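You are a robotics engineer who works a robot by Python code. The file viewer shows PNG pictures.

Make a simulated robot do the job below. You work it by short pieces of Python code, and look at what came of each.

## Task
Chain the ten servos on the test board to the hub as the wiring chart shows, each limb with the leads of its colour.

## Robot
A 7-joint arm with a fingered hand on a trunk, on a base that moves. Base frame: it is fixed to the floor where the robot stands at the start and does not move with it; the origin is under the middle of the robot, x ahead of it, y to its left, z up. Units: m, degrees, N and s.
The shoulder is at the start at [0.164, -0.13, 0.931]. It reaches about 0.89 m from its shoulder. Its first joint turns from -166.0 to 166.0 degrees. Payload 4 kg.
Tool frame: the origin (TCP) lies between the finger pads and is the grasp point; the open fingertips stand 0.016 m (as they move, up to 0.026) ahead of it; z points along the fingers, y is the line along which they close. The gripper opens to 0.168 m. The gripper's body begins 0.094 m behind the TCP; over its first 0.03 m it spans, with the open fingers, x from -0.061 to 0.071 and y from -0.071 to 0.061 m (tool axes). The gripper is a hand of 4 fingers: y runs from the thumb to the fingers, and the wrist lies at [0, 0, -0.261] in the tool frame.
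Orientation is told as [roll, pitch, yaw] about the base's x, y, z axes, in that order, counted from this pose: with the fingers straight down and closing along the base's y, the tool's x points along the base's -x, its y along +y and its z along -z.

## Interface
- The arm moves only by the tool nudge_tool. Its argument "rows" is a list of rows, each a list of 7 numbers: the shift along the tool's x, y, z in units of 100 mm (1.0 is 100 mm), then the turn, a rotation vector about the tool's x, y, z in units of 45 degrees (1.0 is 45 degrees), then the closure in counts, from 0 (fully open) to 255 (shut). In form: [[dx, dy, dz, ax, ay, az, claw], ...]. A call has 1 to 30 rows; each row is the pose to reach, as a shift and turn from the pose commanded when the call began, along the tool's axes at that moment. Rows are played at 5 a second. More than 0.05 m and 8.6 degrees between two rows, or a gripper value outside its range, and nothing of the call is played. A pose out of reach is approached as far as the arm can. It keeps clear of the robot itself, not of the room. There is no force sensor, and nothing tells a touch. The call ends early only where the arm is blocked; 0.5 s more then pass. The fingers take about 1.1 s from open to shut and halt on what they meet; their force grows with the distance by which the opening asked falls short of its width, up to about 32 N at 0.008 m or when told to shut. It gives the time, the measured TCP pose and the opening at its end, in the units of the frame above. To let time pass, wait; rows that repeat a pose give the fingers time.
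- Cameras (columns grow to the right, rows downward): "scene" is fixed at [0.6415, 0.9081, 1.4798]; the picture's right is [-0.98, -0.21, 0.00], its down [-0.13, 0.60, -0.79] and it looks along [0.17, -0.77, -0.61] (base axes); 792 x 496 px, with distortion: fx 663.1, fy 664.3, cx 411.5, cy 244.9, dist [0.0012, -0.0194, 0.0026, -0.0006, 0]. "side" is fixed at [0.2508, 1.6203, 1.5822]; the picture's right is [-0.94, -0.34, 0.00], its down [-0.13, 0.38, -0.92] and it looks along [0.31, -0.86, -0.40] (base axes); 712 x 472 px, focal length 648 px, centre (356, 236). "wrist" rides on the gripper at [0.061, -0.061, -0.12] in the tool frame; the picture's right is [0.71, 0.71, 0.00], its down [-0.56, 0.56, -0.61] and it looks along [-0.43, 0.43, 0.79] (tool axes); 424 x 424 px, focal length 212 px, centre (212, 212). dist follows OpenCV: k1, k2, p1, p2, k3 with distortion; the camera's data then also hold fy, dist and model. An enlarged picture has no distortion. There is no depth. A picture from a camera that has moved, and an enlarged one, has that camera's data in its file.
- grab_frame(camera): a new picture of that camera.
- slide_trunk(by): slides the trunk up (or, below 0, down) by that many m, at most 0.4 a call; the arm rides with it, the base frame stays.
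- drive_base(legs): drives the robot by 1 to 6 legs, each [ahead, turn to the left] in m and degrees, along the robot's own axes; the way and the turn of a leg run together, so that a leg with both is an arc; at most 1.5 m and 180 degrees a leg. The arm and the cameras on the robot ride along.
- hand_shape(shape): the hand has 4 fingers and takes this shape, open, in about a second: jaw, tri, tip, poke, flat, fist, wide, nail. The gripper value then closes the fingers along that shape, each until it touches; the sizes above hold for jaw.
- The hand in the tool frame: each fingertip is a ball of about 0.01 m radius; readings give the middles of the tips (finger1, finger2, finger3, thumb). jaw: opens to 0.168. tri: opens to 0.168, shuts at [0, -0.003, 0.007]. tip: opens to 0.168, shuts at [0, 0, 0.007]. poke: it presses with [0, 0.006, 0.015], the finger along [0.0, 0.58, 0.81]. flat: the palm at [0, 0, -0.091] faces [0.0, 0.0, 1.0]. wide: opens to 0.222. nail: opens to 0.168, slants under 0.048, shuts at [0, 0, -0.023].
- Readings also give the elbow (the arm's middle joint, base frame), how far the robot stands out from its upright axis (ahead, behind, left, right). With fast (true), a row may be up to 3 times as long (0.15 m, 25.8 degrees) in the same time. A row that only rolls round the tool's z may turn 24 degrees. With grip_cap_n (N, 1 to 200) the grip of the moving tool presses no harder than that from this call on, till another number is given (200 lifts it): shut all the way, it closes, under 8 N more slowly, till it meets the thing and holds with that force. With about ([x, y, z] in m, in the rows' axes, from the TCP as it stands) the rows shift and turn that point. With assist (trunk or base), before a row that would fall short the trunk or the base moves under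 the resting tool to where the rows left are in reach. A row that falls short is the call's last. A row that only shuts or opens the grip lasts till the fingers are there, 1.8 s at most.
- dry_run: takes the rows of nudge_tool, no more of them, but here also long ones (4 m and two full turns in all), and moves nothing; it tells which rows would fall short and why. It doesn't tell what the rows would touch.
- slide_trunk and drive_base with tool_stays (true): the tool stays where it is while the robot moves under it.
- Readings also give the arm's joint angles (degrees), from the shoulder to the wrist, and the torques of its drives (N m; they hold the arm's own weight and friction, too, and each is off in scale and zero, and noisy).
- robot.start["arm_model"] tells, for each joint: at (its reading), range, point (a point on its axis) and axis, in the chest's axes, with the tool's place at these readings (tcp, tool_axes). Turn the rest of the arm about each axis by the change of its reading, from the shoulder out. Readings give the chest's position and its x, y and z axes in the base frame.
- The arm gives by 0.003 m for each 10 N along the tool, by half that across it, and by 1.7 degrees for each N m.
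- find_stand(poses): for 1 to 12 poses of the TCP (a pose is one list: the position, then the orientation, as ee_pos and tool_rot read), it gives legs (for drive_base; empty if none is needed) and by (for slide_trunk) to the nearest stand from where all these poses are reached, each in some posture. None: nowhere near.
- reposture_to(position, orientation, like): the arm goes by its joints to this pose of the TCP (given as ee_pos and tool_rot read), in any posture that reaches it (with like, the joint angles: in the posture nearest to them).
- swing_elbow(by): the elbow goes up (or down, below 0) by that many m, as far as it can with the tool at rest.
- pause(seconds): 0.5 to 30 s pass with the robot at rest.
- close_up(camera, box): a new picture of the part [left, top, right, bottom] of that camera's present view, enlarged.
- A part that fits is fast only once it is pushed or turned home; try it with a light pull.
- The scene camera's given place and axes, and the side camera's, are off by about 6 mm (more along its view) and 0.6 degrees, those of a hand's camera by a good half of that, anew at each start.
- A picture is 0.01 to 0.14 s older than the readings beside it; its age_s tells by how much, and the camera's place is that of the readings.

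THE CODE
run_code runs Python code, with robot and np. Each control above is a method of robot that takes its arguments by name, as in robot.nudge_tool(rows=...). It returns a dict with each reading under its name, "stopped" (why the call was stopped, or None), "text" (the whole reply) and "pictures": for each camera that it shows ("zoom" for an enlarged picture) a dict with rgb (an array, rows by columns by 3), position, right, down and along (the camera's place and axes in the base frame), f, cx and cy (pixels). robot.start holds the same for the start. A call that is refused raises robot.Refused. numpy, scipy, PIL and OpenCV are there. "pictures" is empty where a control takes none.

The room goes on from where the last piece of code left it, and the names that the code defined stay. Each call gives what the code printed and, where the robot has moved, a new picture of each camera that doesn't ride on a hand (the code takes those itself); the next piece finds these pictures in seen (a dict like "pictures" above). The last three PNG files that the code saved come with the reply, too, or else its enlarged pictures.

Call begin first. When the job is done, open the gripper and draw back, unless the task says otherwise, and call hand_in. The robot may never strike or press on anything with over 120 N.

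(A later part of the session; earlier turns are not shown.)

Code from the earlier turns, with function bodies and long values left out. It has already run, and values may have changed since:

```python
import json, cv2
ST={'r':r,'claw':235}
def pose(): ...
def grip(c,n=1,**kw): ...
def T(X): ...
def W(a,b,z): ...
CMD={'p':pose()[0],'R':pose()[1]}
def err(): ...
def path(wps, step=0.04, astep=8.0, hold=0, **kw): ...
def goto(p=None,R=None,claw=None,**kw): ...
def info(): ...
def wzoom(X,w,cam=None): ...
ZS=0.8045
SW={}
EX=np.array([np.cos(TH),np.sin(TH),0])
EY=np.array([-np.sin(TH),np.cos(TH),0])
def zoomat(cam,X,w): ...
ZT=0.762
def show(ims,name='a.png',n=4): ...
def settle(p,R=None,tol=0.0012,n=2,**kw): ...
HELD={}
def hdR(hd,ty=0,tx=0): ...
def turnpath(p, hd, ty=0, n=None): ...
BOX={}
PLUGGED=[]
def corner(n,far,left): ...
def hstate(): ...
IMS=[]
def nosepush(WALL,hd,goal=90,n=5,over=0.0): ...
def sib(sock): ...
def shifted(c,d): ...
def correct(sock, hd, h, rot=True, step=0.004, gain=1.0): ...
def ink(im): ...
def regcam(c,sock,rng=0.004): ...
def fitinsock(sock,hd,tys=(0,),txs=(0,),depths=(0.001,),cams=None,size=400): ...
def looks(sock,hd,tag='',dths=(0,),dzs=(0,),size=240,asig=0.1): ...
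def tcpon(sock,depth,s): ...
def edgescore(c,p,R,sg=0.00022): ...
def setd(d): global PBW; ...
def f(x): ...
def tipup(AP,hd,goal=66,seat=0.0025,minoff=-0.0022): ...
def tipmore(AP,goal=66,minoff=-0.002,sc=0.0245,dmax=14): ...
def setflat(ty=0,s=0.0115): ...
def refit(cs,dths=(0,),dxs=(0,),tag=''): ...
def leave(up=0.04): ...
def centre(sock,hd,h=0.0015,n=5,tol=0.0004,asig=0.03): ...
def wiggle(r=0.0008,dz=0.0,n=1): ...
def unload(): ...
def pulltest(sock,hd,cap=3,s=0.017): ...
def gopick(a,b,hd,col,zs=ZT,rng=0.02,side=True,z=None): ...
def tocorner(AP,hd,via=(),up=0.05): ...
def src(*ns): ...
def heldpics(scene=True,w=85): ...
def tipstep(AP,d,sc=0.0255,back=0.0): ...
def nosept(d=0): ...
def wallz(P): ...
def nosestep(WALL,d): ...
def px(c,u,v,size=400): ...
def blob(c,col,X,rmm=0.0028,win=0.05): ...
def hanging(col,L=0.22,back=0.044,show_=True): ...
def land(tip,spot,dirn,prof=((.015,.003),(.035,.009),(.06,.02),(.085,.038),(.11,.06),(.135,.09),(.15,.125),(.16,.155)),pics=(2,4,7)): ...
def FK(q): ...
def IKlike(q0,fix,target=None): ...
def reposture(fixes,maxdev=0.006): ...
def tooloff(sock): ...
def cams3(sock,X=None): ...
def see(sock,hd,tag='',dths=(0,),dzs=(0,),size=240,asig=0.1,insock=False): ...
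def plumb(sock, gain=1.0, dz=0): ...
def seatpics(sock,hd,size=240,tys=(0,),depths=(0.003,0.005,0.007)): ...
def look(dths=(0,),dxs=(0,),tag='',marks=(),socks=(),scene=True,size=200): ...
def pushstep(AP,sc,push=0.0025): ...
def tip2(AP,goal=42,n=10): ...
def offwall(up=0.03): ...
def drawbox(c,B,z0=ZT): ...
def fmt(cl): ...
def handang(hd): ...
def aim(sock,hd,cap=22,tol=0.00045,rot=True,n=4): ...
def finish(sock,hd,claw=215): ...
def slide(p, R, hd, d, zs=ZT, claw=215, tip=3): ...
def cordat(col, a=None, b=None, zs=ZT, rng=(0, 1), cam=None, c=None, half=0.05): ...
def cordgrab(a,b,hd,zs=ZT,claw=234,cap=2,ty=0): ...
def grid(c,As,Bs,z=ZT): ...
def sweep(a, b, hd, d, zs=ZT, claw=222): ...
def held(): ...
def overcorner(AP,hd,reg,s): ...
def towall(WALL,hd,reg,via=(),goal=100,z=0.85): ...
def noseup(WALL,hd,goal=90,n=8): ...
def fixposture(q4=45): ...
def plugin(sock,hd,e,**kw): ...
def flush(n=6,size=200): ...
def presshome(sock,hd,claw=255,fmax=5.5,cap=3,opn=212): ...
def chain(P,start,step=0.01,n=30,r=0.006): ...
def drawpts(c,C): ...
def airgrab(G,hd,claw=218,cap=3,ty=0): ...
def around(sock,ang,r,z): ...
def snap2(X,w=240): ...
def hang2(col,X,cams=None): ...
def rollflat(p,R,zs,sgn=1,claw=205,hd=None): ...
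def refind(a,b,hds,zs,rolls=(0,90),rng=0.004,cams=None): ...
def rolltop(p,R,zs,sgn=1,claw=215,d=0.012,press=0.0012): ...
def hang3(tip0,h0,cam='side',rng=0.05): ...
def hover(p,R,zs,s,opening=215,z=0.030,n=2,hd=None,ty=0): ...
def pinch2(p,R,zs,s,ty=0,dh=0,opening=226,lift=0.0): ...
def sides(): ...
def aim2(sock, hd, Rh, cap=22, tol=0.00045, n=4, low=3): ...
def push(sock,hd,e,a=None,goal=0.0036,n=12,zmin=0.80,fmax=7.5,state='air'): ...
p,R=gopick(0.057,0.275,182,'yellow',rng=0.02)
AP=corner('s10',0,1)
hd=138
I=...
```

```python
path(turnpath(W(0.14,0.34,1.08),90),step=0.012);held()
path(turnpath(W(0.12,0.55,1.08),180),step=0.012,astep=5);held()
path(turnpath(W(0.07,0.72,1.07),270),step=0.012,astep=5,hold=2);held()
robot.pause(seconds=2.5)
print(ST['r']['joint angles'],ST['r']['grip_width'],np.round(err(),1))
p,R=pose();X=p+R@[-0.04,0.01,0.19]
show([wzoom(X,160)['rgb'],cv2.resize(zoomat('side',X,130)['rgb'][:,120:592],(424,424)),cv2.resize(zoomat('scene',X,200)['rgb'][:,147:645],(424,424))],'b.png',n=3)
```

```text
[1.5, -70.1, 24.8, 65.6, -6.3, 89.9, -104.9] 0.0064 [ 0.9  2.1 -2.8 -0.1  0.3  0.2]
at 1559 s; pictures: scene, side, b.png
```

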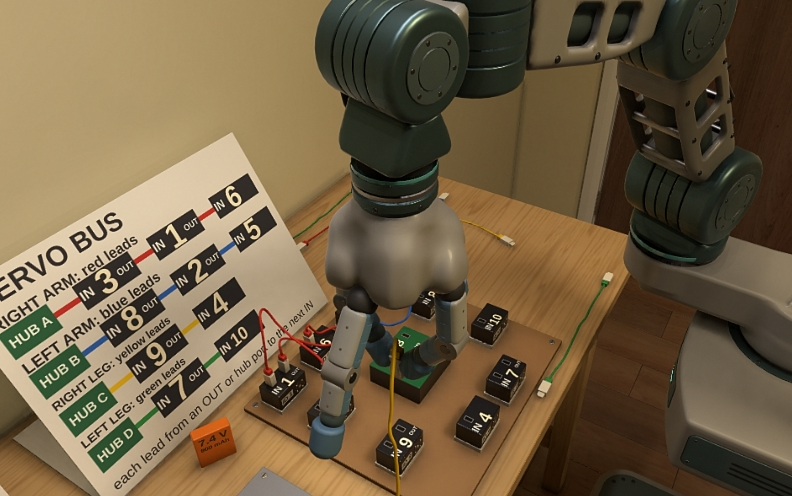

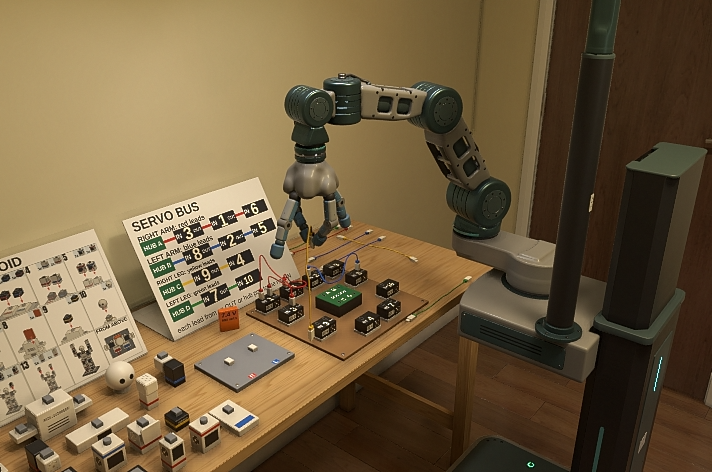

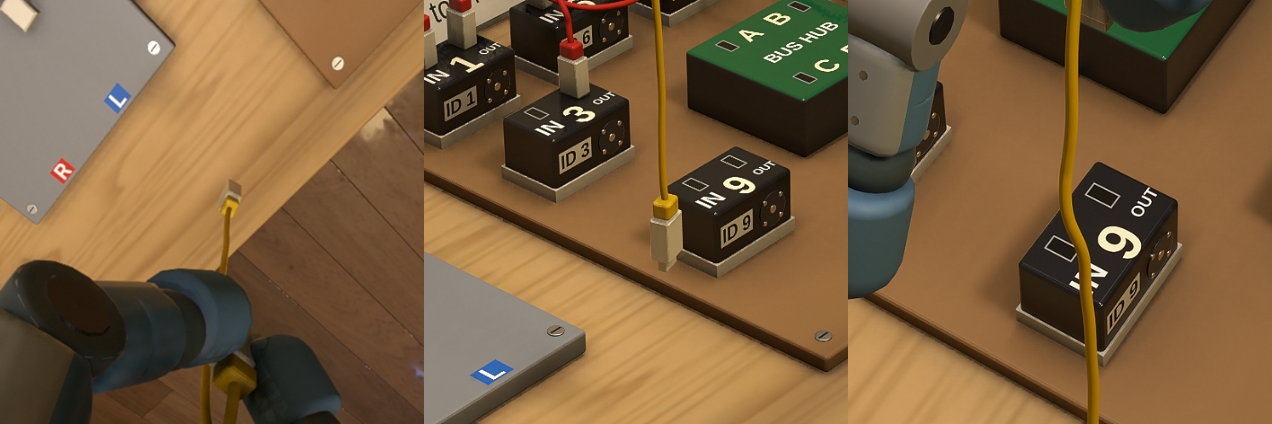

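```python
tip,h=hang2('yellow',X)
print(T(pose()[0]))
```

```text
boot [0.0548 0.7513 0.8761] [0.0005 0.0005] [np.float64(4.0), np.float64(4.3)]
hang tip [0.056  0.7515 0.8447] thin axis heading 13 [65, 114]
[0.0709 0.7221 1.0672]
at 1559 s; pictures: a.png
```

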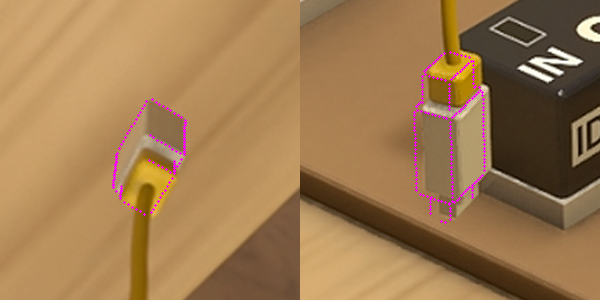

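```python
def sideim(X,w=130,size=320): return cv2.resize(zoomat('side',X,w)['rgb'][:,120:592],(size,size),interpolation=cv2.INTER_AREA)
spot=W(0.052,0.80,ZT);I=[]
land(tip,spot,-20,prof=((.015,.003),(.035,.009)),pics=());I.append(sideim(spot+[0,0,0.02]))
u=np.cos(np.radians(-25))*EX+np.sin(np.radians(-25))*EY
goto(CMD['p']+u*0.025-[0,0,0.011],step=0.012);I.append(sideim(spot+[0,0,0.02]))
goto(CMD['p']+u*0.02-[0,0,0.018],step=0.012,hold=2);I.append(sideim(spot+[0,0,0.02]));held()
print(T(pose()[0]))
I.append(cv2.resize(wzoom(spot,140)['rgb'],(320,320)))
show(I,'a.png')
```

```text
[0.1406 0.7371 0.9488]
at 1569 s; pictures: scene, side, a.png
```

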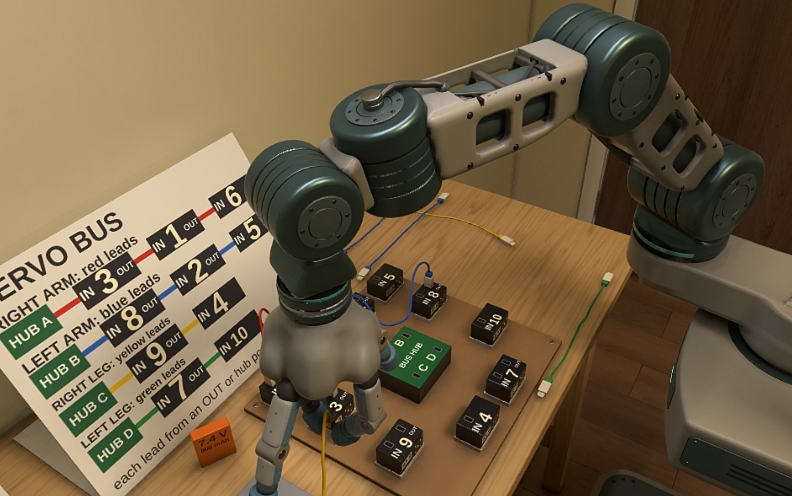

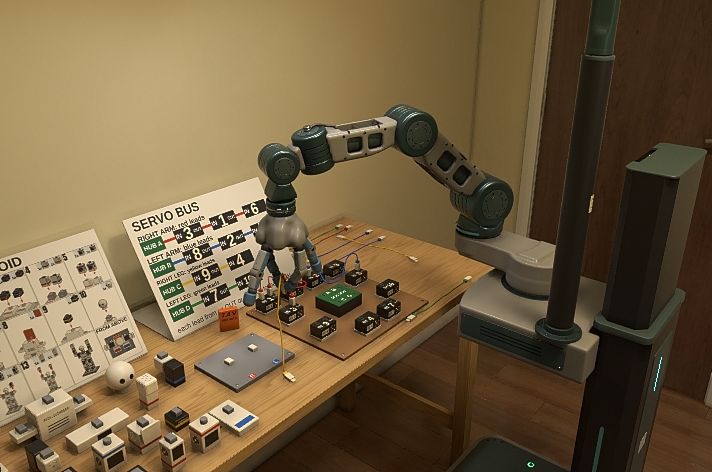

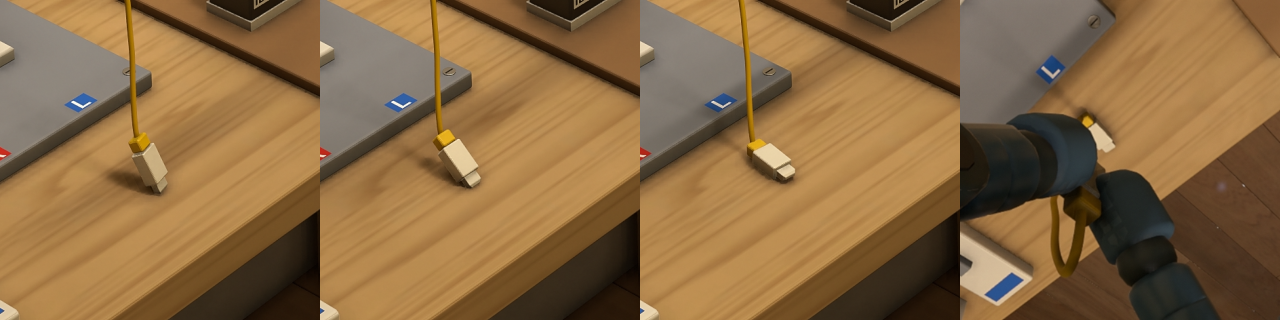

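```python
I=[]
goto(W(0.138,0.695,0.925),step=0.012);I.append(sideim(W(0.09,0.74,0.80),170))
goto(W(0.138,0.65,0.893),step=0.012);I.append(sideim(W(0.09,0.74,0.80),170))
sock,hd='9o',270
settle(SW[sock]+[0,0,0.06],hdR(hd),step=0.012);held();I.append(sideim(W(0.09,0.74,0.80),170))
print(ST['r']['joint angles'])
show(I,'b.png')
IMS.clear();e,a=see(sock,hd,dths=(0,-8,-16,8));flush(1,300)
```

```text
[28.6, -86.1, 36.4, 88.5, 0.0, 55.3, -122.2]
 tip [-2.   3.5 35. ] ang [-2.9 -2.5  1.1] | piv 93 s 13.6 off 2.5 [62, 82, 100] errz -0.4 w 6.5
at 1574 s; pictures: scene, side, b.png, a.png
```

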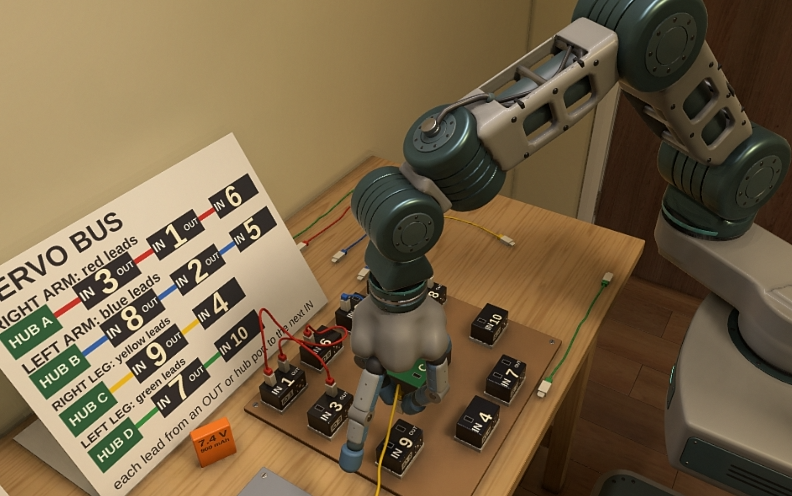

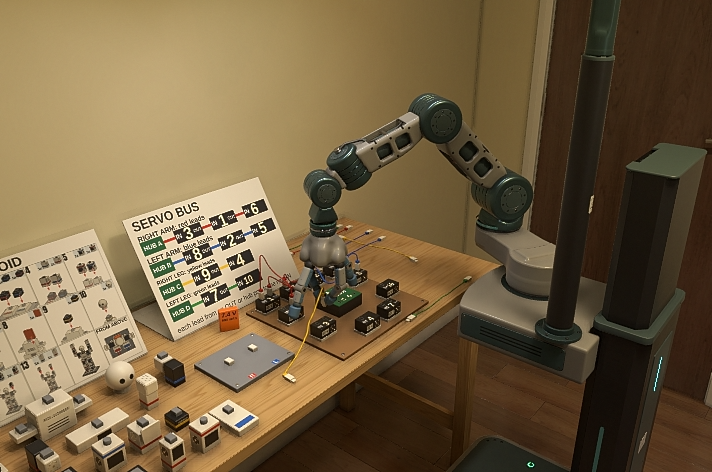

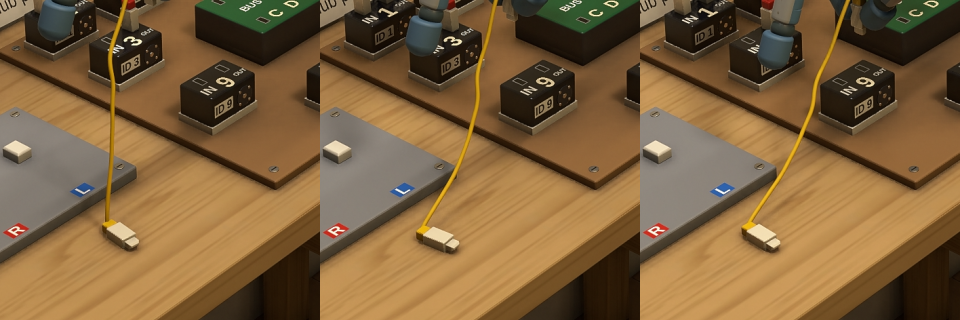

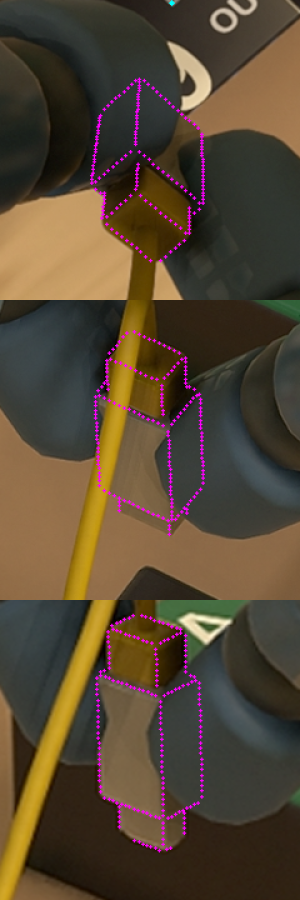

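```python
e,a=aim(sock,hd);flush(4)
```

```text
10mm tip [-2.8  1.5 10.7] ang [-6.7 -2.5  1.1] | piv 93 s 12.7 off 3.2 [64, 84, 79] errz -1.1 w 7.8 
4mm tip [-0.8  0.5  4.2] ang [-2.7 -2.6  0.8] | piv 95 s 12.2 off 3.5 [67, 64, 75] errz -0.8 w 7.8 
ctr tip [ 1.4 -0.7  2. ] ang [ 0.7  1.2 -0.1] | piv 94 s 11.6 off 3.1 [53, 68, 74] errz -0.8 w 7.8 
ctr tip [-0.2 -0.1  1.9] ang [1.4 1.6 0.4] | piv 94 s 11.6 off 2.9 [50, 63, 74] errz -1.3 w 8.0 
hand [ 9.4  5.1 -2. ] clear at 4 mm deep {'pinch': (1.3, 's9'), 'front': (16.4, 'hub')}
at 1579 s; pictures: scene, side, a.png
```

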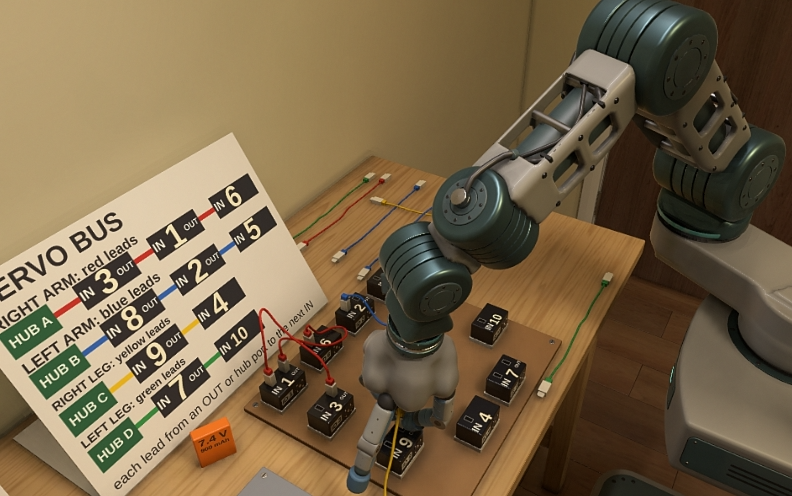

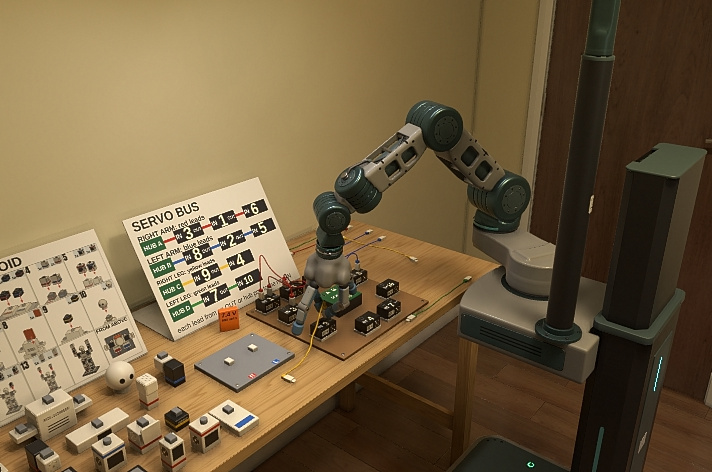

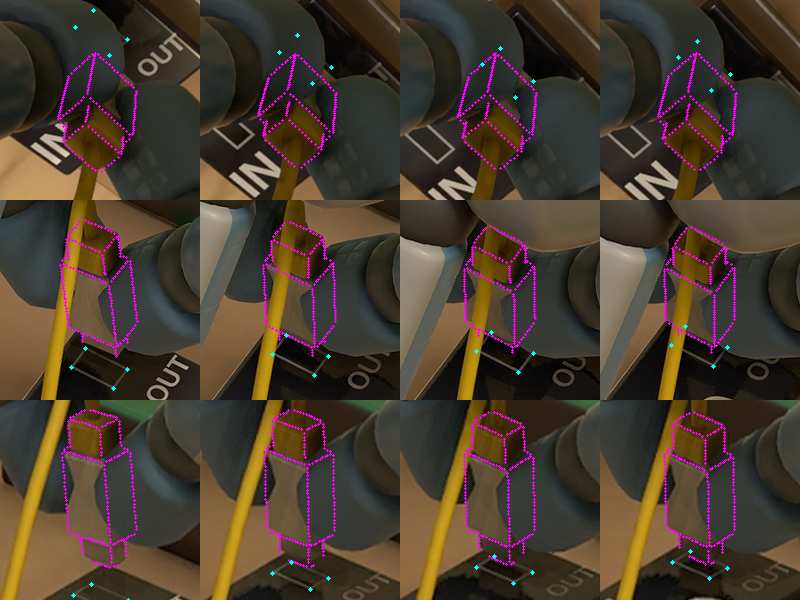

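```python
e=plugin(sock,hd,e,a=a,n=10);print(PLUGGED)
```

```text
down tip [ 0.9 -0.3 -1. ] ang [ 5.8  1.2 -1.9] | piv 94 s 11.4 off 2.4 [37, 72, 76] errz 0.3 w 7.6 
push tip [ 1.8  0.4 -2. ] ang [ 6.6  0.2 -2.9] | piv 95 s 11.3 off 2.5 [44, 67, 73] errz 1.2 w 7.9 
push tip [ 0.6 -0.2 -1.4] ang [ 3.2  0.  -2. ] | piv 95 s 10.6 off 2.1 [45, 68, 75] errz 2.9 w 8.0 
push tip [ 0.6 -0.1 -1.5] ang [ 3.9  1.4 -2.7] | piv 94 s 10.2 off 2.2 [44, 72, 67] errz 3.5 w 8.3 
push tip [ 0.3 -0.2 -1.6] ang [ 2.9  1.6 -2. ] | piv 93 s 10.0 off 2.2 [46, 63, 73] errz 4.5 w 8.8 
push tip [ 1.  -0.3 -2.1] ang [ 4.   0.7 -3.5] | piv 94 s 10.0 off 2.2 [44, 60, 70] errz 5.2 w 9.1 
push tip [ 1.3 -0.1 -2.2] ang [ 3.9  0.4 -2.2] | piv 95 s 8.9 off 1.9 [44, 63, 69] errz 5.8 w 9.1 
push tip [ 0.7 -0.1 -2.2] ang [ 3.  -0.8 -1.7] | piv 96 s 8.1 off 1.7 [36, 72, 62] errz 7.0 w 9.2 
push tip [ 2.6  0.4 -5.4] ang [ 3.6 -2.  -3.9] | piv 97 s 9.3 off 2.1 [53, 54, 57] errz 5.0 w 8.9 
z 0.8196 front [97.  5.] rear [-98.   4.]
insock tip [ 0.2 -0.1 -5.5] ang [-2.1 -1.  -3.5] | piv 97 s 22.3 off 2.8 y -4.7 [109, 109, 119]
insock tip [-0.2  0.3 -6. ] ang [-2.2 -2.3  0.1] | piv 92 s 40.7 off -2.2 y 1.7 [77, 73, 113]
   press z/errz/dT 0.8488/1.9/2.6 0.8483/3.4/4.0 0.8478/4.9/5.0 0.8472/6.3/7.0 w 0.0
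insock tip [-0.1  0.2 -5.7] ang [-3.7 -6.5 -0.5] | piv 97 s 40.7 off -4.2 y 0.9 [127, 99, 124]
DEPTH 5.7
['8o', '2i', '6i', '1o', '3o', '1i']
at 1612 s; pictures: scene, side, a.png
```

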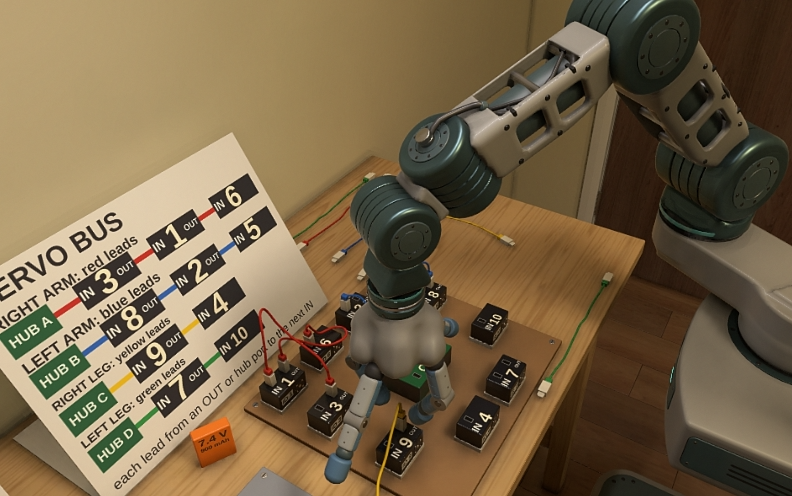

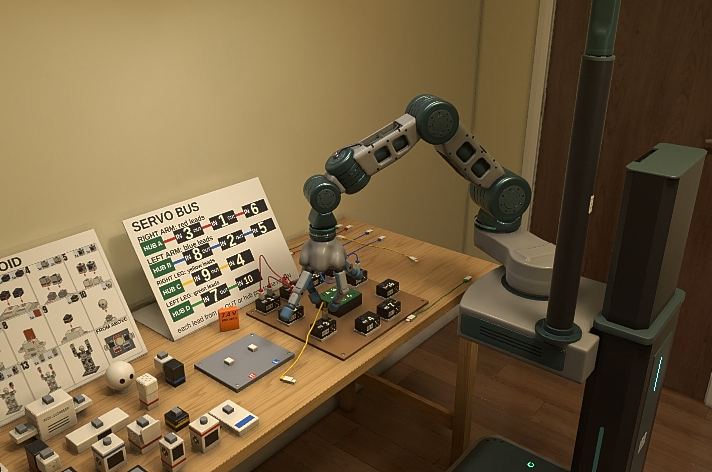

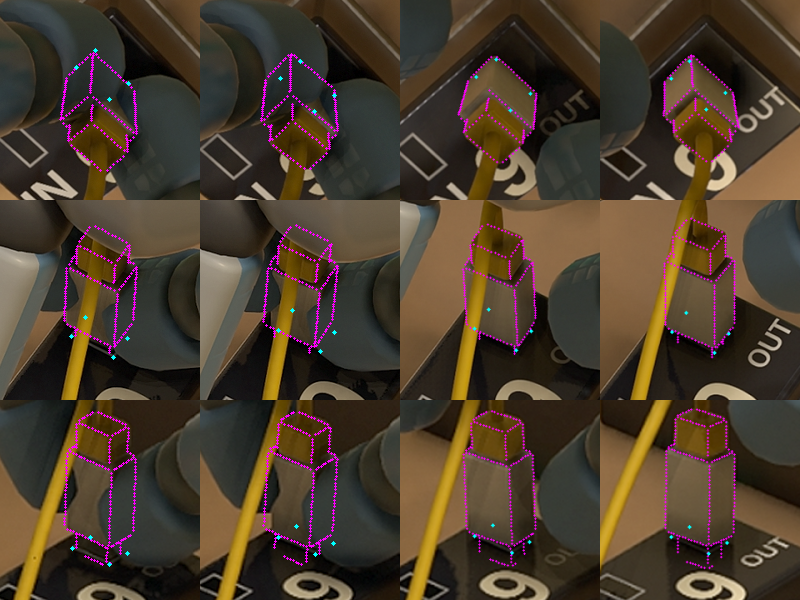

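```python
IMS.clear();dep=presshome(sock,hd,fmax=7.5);print('DEPTH %.1f'%(dep*1000));flush(3,300)
```

```text
insock tip [-0.1  0.2 -5.7] ang [-3.7 -6.5 -0.4] | piv 97 s 40.7 off -4.2 y 0.9 [125, 106, 121]
insock tip [-0.4  0.3 -6.1] ang [-4.3 -6.1  0.8] | piv 96 s 41.2 off -2.9 y 3.3 [58, 78, 81]
   press z/errz/dT 0.8499/3.4/1.9 0.8491/4.6/2.8 0.8488/6.3/4.1 0.8478/7.3/6.2 0.8474/8.9/8.6 w 0.1
insock tip [-0.3 -0.  -5.6] ang [-5.3 -5.5 -1.6] | piv 96 s 41.9 off -3.6 y 3.0 [102, 107, 114]
DEPTH 5.6
at 1622 s; pictures: scene, side, a.png
```

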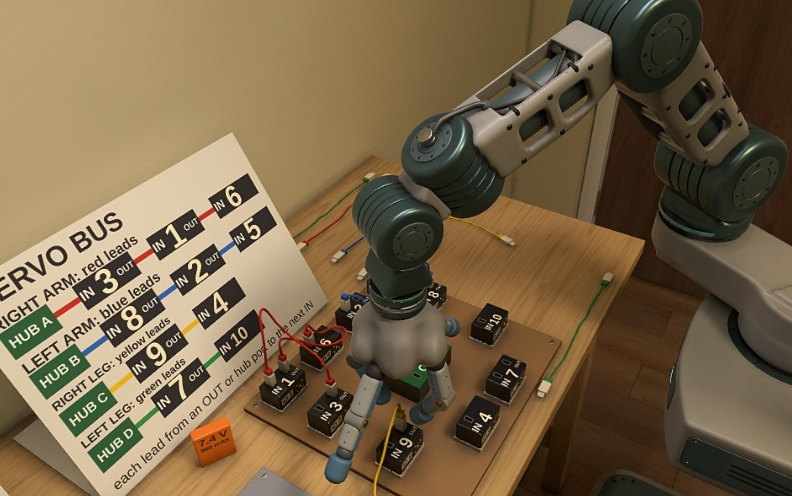

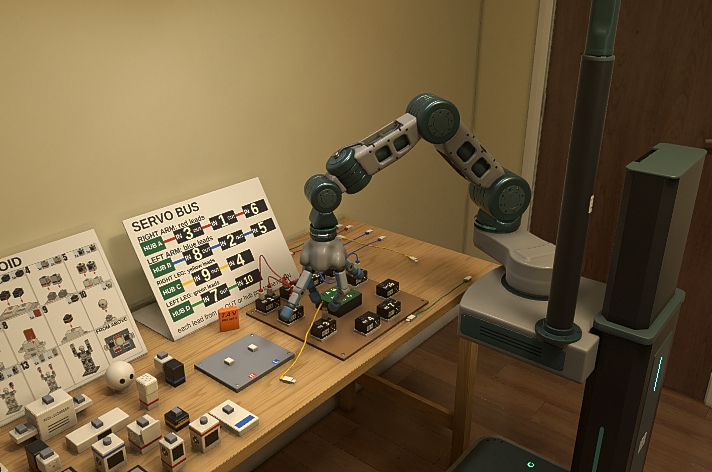

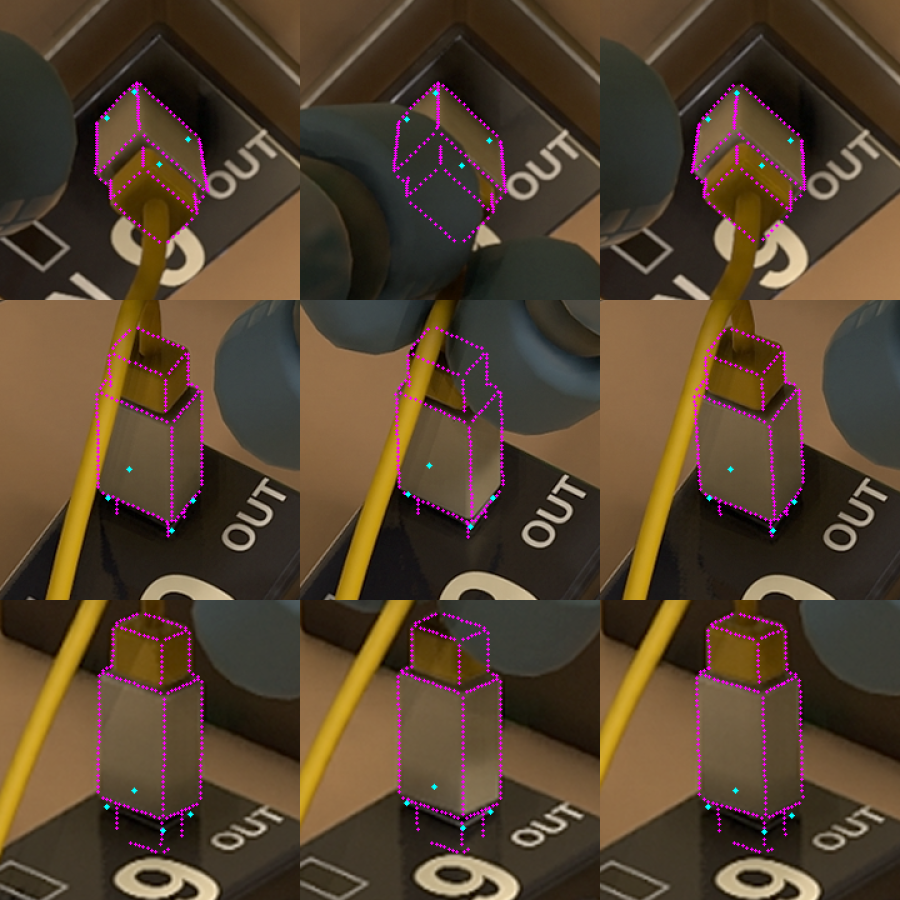

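```python
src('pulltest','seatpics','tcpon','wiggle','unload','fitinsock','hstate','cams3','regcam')
c=[zoomat('side',SW['9o']+[0,0,0.008],60),zoomat('scene',SW['9o']+[0,0,0.008],90),zoomat('side',SW['3o']+[0,0,0.008],60),zoomat('scene',SW['3o']+[0,0,0.008],90)]
show([cv2.resize(i['rgb'],(600,398)) for i in c],n=2)
```

```text
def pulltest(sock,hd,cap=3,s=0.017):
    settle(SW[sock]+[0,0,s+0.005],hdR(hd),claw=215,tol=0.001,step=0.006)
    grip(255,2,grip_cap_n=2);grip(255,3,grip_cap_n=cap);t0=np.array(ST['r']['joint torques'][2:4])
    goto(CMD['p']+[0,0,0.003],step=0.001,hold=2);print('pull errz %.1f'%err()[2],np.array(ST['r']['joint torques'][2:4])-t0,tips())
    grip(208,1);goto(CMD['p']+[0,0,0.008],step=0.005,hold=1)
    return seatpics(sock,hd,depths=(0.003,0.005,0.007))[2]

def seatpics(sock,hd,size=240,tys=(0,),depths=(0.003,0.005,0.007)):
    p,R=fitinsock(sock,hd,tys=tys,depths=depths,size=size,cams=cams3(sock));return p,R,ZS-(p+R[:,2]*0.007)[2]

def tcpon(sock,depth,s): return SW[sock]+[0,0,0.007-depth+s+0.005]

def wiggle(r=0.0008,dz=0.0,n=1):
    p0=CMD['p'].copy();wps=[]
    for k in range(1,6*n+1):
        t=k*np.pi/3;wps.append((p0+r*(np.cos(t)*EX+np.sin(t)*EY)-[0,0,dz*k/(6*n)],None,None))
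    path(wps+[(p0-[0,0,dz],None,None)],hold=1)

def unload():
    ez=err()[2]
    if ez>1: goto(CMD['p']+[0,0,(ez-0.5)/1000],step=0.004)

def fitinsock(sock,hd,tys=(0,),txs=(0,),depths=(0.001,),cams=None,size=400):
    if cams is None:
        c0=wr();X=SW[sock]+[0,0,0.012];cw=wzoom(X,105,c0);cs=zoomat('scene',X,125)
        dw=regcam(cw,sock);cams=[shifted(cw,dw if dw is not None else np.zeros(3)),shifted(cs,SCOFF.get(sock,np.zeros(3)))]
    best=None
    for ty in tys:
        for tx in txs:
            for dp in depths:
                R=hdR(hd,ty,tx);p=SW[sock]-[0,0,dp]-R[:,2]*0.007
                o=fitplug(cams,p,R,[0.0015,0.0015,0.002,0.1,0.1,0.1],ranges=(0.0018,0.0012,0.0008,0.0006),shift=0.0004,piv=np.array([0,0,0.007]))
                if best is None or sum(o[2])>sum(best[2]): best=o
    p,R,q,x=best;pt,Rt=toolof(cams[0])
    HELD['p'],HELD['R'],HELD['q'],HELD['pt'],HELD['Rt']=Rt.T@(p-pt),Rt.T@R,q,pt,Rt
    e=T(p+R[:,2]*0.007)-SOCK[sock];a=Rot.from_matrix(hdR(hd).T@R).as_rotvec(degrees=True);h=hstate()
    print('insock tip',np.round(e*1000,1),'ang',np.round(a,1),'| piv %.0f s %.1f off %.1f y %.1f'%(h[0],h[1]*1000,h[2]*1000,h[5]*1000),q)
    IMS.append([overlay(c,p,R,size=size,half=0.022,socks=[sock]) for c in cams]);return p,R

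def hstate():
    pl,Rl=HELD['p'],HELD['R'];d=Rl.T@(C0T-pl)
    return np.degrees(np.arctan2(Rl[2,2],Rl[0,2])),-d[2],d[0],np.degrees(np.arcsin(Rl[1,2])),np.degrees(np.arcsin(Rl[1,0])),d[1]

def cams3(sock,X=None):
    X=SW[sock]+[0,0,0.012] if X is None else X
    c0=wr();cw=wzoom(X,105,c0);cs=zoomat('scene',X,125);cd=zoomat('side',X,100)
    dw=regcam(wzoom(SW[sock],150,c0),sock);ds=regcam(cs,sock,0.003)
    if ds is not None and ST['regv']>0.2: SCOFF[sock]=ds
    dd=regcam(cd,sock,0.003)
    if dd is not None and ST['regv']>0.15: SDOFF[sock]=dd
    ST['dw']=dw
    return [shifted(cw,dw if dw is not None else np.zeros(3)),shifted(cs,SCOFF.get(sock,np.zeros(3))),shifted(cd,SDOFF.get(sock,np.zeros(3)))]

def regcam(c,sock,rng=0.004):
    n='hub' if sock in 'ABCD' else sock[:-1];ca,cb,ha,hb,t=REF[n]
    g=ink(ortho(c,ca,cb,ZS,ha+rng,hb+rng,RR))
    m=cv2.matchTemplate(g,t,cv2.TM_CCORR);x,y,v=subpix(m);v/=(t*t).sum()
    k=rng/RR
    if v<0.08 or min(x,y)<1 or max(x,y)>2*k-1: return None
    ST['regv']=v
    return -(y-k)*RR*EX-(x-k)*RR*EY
at 1622 s; pictures: a.png
```

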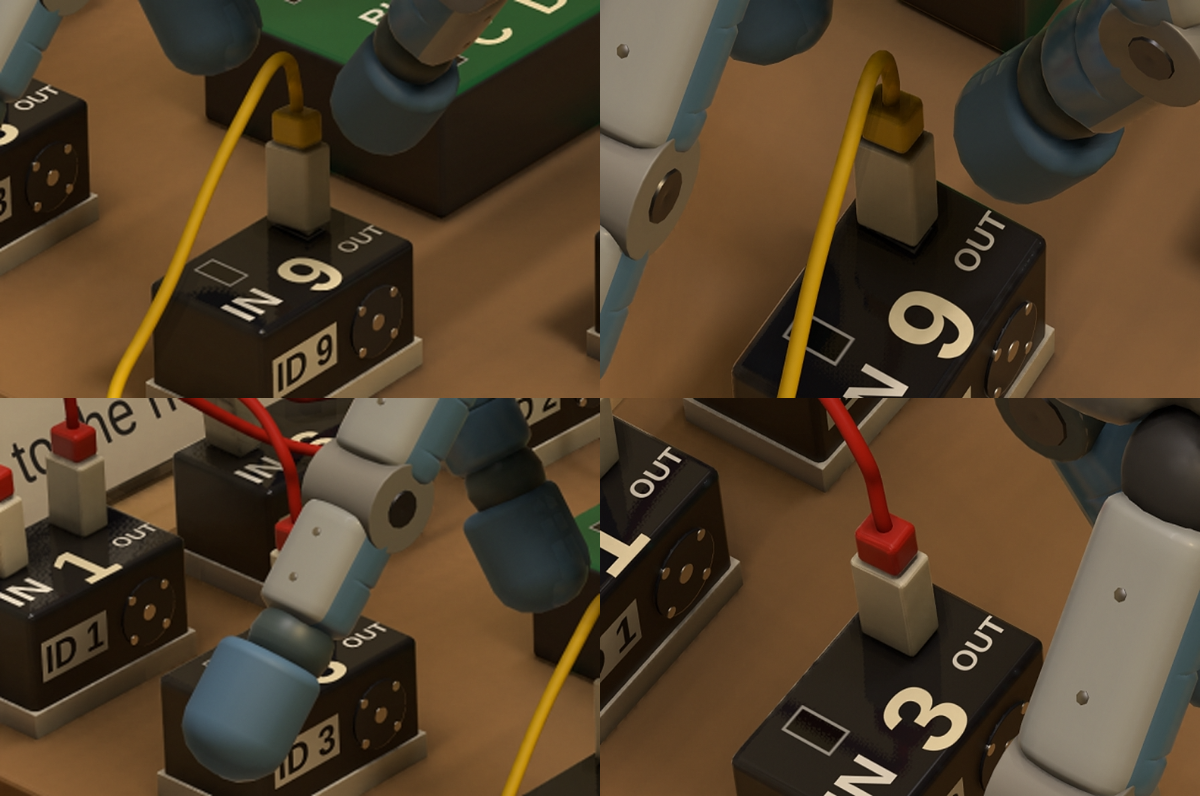

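```python
def straighten(sock,hd,s=0.016,cap=14,over=1.25,opn=212):
    p,R,dep=seatpics(sock,hd,depths=(0.005,0.007))
    G=p-R[:,2]*s;tipz=(p+R[:,2]*0.007)
    settle(G+[0,0,0.005],hdR(hd),claw=opn,tol=0.001,step=0.006,grip_cap_n=1)
    p,R,dep=seatpics(sock,hd,depths=(dep,));G=p-R[:,2]*s
    goto(CMD['p']+(G-HELD['pt'])*[1,1,0],hold=1)
    grip(255,3,grip_cap_n=2);grip(255,4,grip_cap_n=cap)
    for i in range(3):
        e,a=see(sock,hd,'str',dzs=(0,),insock=True,asig=0.08,size=200)
        if np.abs(a[:2]).max()<1.5: break
        L=hstate()[1]+0.004;d=hdR(hd)@np.array([np.radians(a[1]),-np.radians(a[0]),0])*L*over
        goto(CMD['p']+np.clip(d,-0.0025,0.0025),step=0.001,hold=1)
    return e,a
IMS.clear();e,a=straighten(sock,hd);flush(5)
```

```text
insock tip [-0.4  0.  -5.6] ang [-5.3 -5.5 -1.6] | piv 96 s 41.9 off -3.5 y 3.0 [103, 106, 118]
insock tip [-0.3  0.2 -5.5] ang [-5.  -5.4 -1. ] | piv 95 s 14.8 off -1.4 y 1.0 [99, 112, 114]
str tip [-0.3  0.1 -5.6] ang [-6.2 -4.9  0.5] | piv 95 s 16.2 off 0.9 [68, 97, 91] errz -2.1 w 10.9 
str tip [-1.2  0.5 -5.4] ang [-3.  -1.6  2.5] | piv 92 s 16.0 off 0.6 [57, 77, 98] errz 0.3 w 11.1 
str tip [-0.9  0.4 -5.5] ang [ 0. -0.  2.] | piv 90 s 15.2 off -0.1 [70, 87, 93] errz -0.2 w 11.2
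at 1631 s; pictures: scene, side, a.png
```

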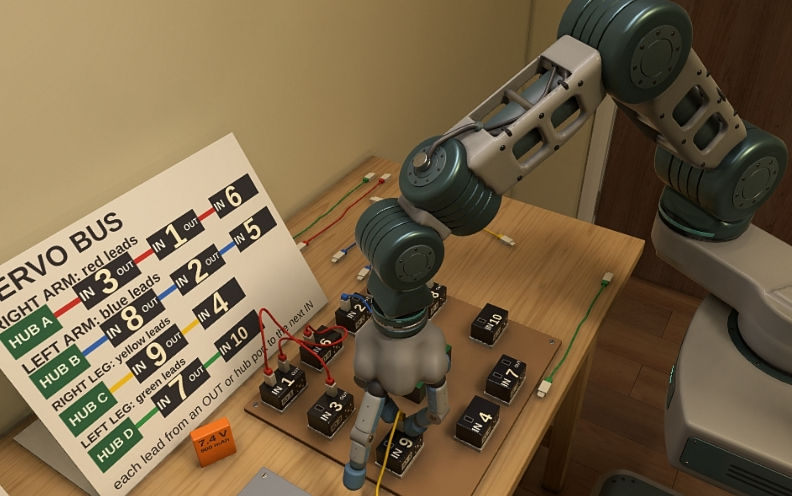

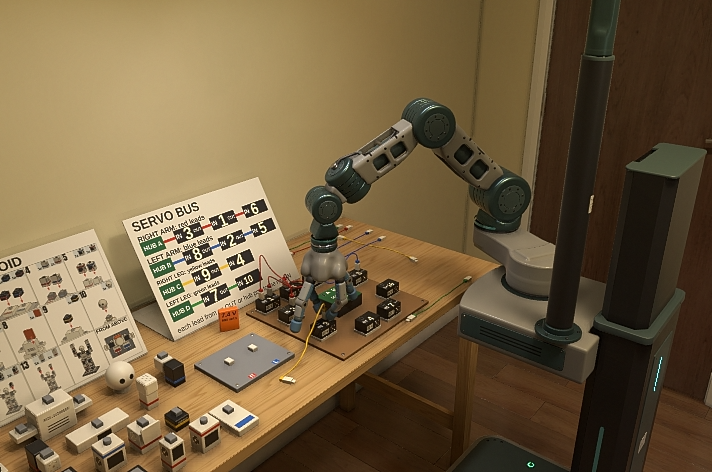

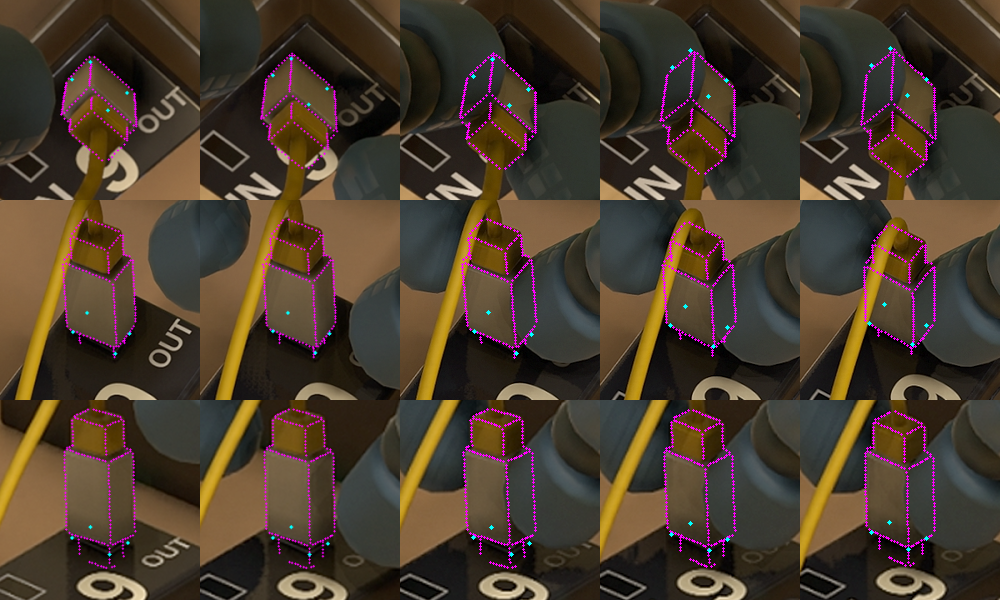

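```python
grip(255,4,grip_cap_n=22)
for i in range(4):
    wiggle(0.0005,0.0015);e,a=see(sock,hd,'push',dzs=(0,0.001),insock=True,asig=0.08,size=200)
    if e[2]<-0.0066 or err()[2]>6: break
flush(4)
```

```text
push tip [-0.3  0.1 -5.3] ang [ 0.5 -0.7  1.1] | piv 91 s 15.4 off 0.3 [78, 80, 76] errz 2.0 w 11.0 
push tip [-0.3  0.2 -5.5] ang [1.2 1.2 0. ] | piv 88 s 14.6 off 0.1 [79, 73, 64] errz 2.1 w 11.1 
push tip [-0.6  0.3 -5.6] ang [-0.3 -0.4  1.1] | piv 90 s 14.5 off 0.2 [68, 80, 88] errz 3.3 w 11.3 
push tip [-0.4  0.3 -5.7] ang [-0.2  0.   0.8] | piv 90 s 13.7 off -0.2 [71, 69, 72] errz 4.2 w 11.5
at 1639 s; pictures: scene, side, a.png
```

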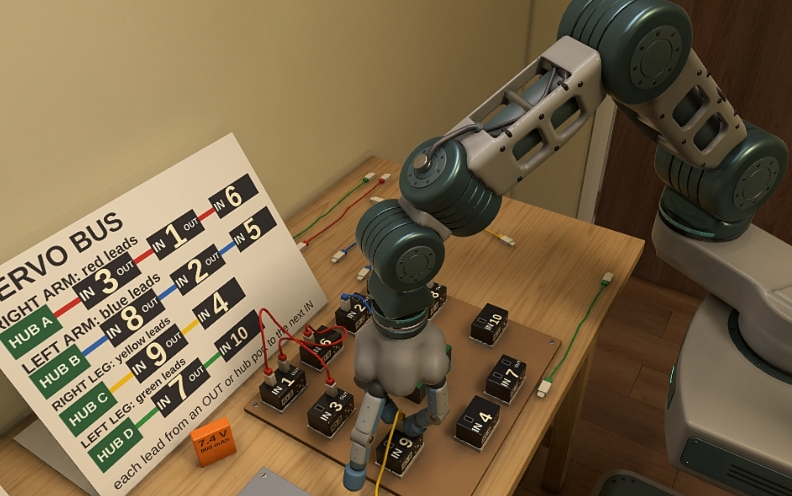

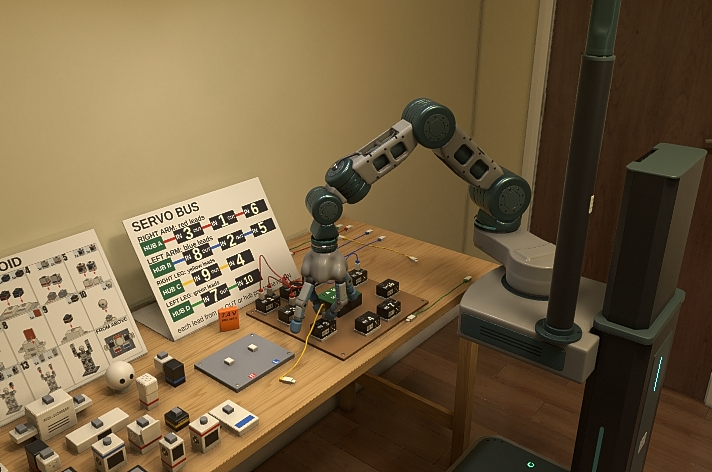

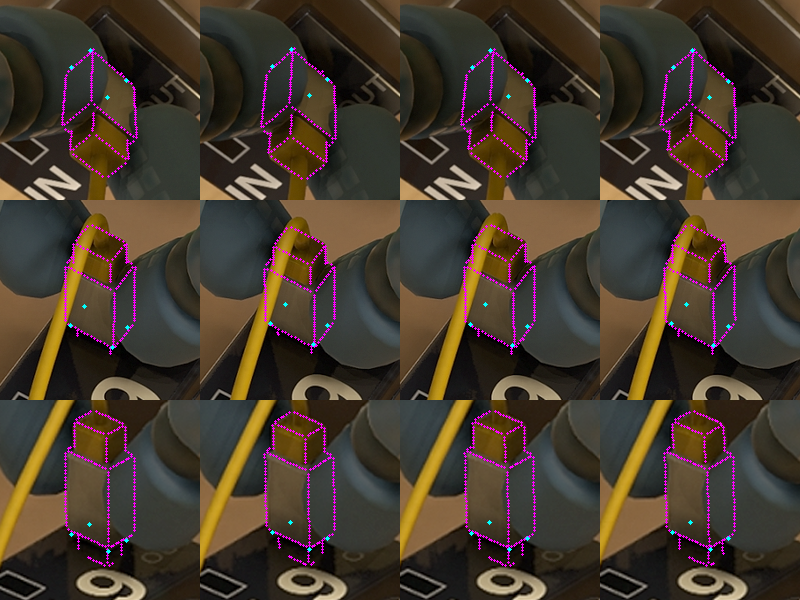

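```python
for i in range(2):
    wiggle(0.0005,0.0015);e,a=see(sock,hd,'push',dzs=(0,0.001),insock=True,asig=0.08,size=200)
    if e[2]<-0.0066 or err()[2]>6: break
unload();grip(236,2,grip_cap_n=1);grip(215,1);goto(CMD['p']+[0,0,0.012],step=0.006,hold=1)
dep=presshome(sock,hd,fmax=7.5);print('DEPTH %.1f'%(dep*1000));flush(4,260)
```

```text
push tip [-0.3  0.1 -6.7] ang [-0.2  1.1  0. ] | piv 89 s 14.2 off 0.0 [73, 68, 74] errz 4.0 w 11.8 
insock tip [-0.5 -0.  -6.7] ang [-0.6  1.3  0.1] | piv 88 s 25.4 off 1.4 y 2.3 [124, 110, 109]
insock tip [-0.8  0.1 -6.7] ang [-2.8 -1.3  2.3] | piv 92 s 41.2 off -3.5 y 2.3 [80, 69, 80]
   press z/errz/dT 0.8495/3.7/1.1 0.8484/4.6/2.7 0.8474/5.6/3.7 0.8471/7.3/5.2 0.8481/10.3/7.5 w 0.0
insock tip [-0.3  0.3 -6.4] ang [-1.3 -4.5 -0.3] | piv 95 s 43.8 off -2.4 y 0.7 [116, 110, 114]
DEPTH 6.4
at 1655 s; pictures: scene, side, a.png
```

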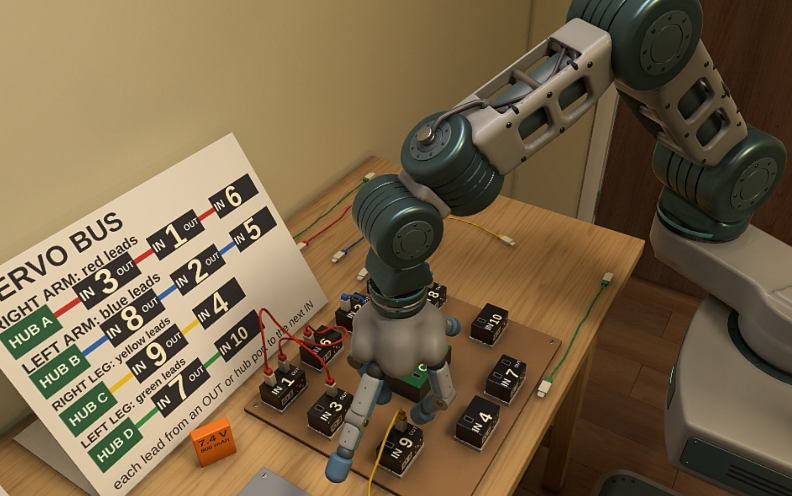

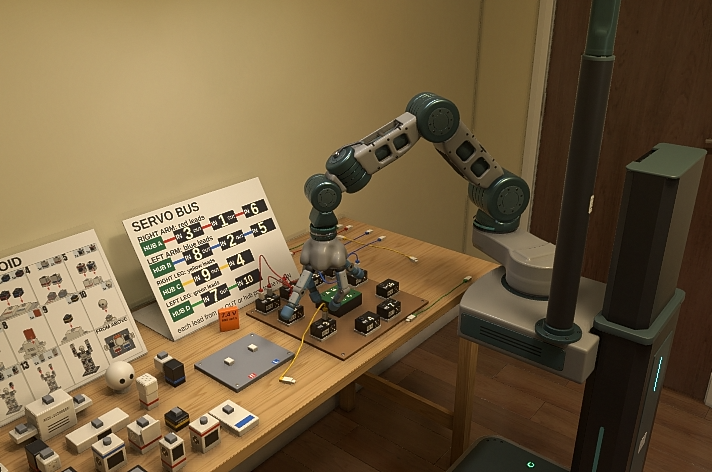

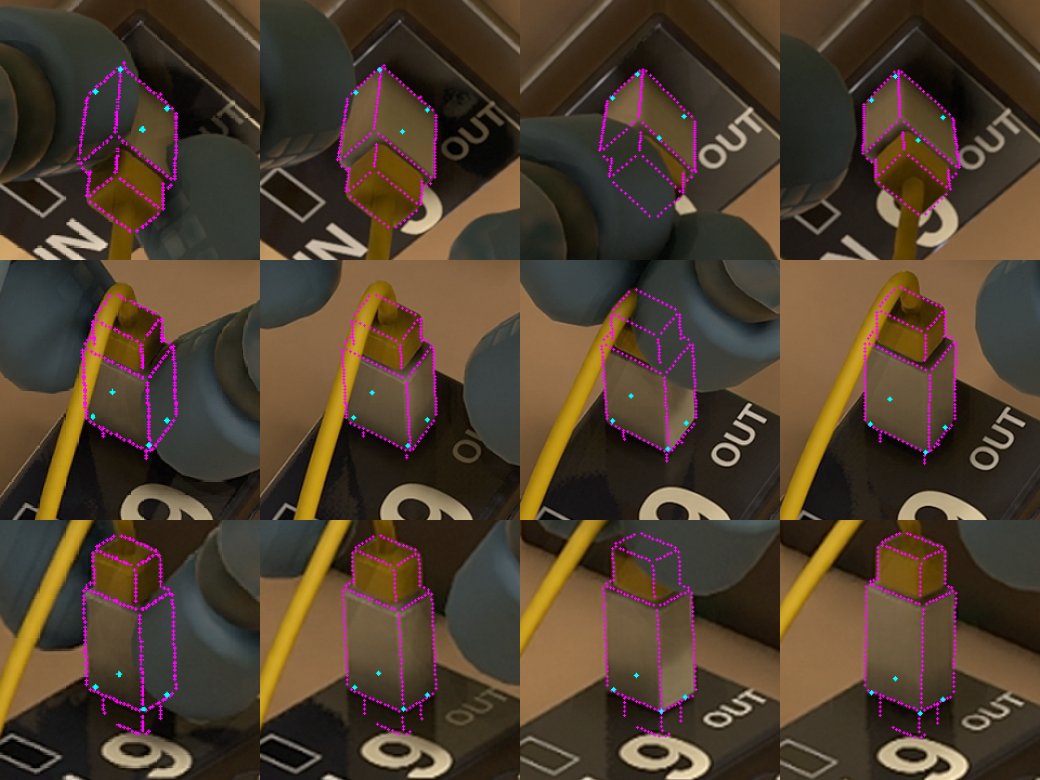

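```python
def seat(sock,hd,s=0.016,opn=215,n=7,regrip=True,e=None,a=None):
    if regrip: e,a=straighten(sock,hd,s=s,opn=opn)
    grip(255,4,grip_cap_n=22)
    for i in range(n):
        if np.abs(a[:2]).max()>2:
            L=hstate()[1]+0.004;d=hdR(hd)@np.array([np.radians(a[1]),-np.radians(a[0]),0])*L*0.9
            goto(CMD['p']+np.clip(d,-0.0015,0.0015),step=0.001)
        wiggle(0.0005,0.002 if err()[2]<3 else 0.0013);e,a=see(sock,hd,'seat',dzs=(0,0.001),insock=True,asig=0.08,size=200)
        if (e[2]<-0.0064 and err()[2]>2.5) or err()[2]>7 or hstate()[1]<0.009: break
    unload();grip(236,2,grip_cap_n=1);grip(opn,1);goto(CMD['p']+[0,0,0.008],step=0.006,hold=1)
    dep=seatpics(sock,hd,depths=(0.005,0.007))[2];print('DEPTH %.1f'%(dep*1000))
    if dep>0.0063 and sock not in PLUGGED: PLUGGED.append(sock)
    return dep
IMS.clear();seat(sock,hd);flush(4,260);print(PLUGGED)
```

```text
insock tip [-0.3  0.3 -6.4] ang [-1.4 -4.6 -0.5] | piv 95 s 43.7 off -2.5 y 0.8 [120, 116, 120]
insock tip [-0.3  0.2 -6.5] ang [-1.2 -4.4 -0.2] | piv 94 s 17.4 off -1.1 y 0.8 [117, 106, 108]
str tip [-0.2  0.4 -6.4] ang [-1.2 -4.   1. ] | piv 94 s 15.7 off -0.7 [70, 84, 90] errz -0.3 w 10.7 
str tip [-0.5  0.3 -6.2] ang [-1.2 -2.7  1.8] | piv 93 s 15.7 off -0.9 [76, 83, 72] errz -0.5 w 10.7 
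str tip [-0.4  0.3 -6.2] ang [-0.8 -1.3  2.4] | piv 91 s 16.0 off -1.1 [73, 87, 72] errz -0.5 w 10.7 
seat tip [-0.6  0.3 -6.1] ang [-1.  -1.3  2.6] | piv 91 s 15.2 off -1.0 [63, 70, 76] errz 1.1 w 10.6 
seat tip [-0.5  0.2 -6.3] ang [-0.8  0.1  1.6] | piv 90 s 15.0 off -0.8 [76, 73, 78] errz 2.2 w 10.7 
seat tip [-0.4  0.2 -6.8] ang [-0.9  1.4  1.3] | piv 89 s 14.1 off -1.5 [81, 68, 67] errz 5.6 w 10.9 
insock tip [-0.4 -0.  -6.7] ang [-0.6  0.6  0.2] | piv 89 s 24.1 off -0.9 y 1.5 [125, 106, 108]
DEPTH 6.7
['8o', '2i', '6i', '1o', '3o', '1i', '9o']
at 1672 s; pictures: scene, side, a.png
```

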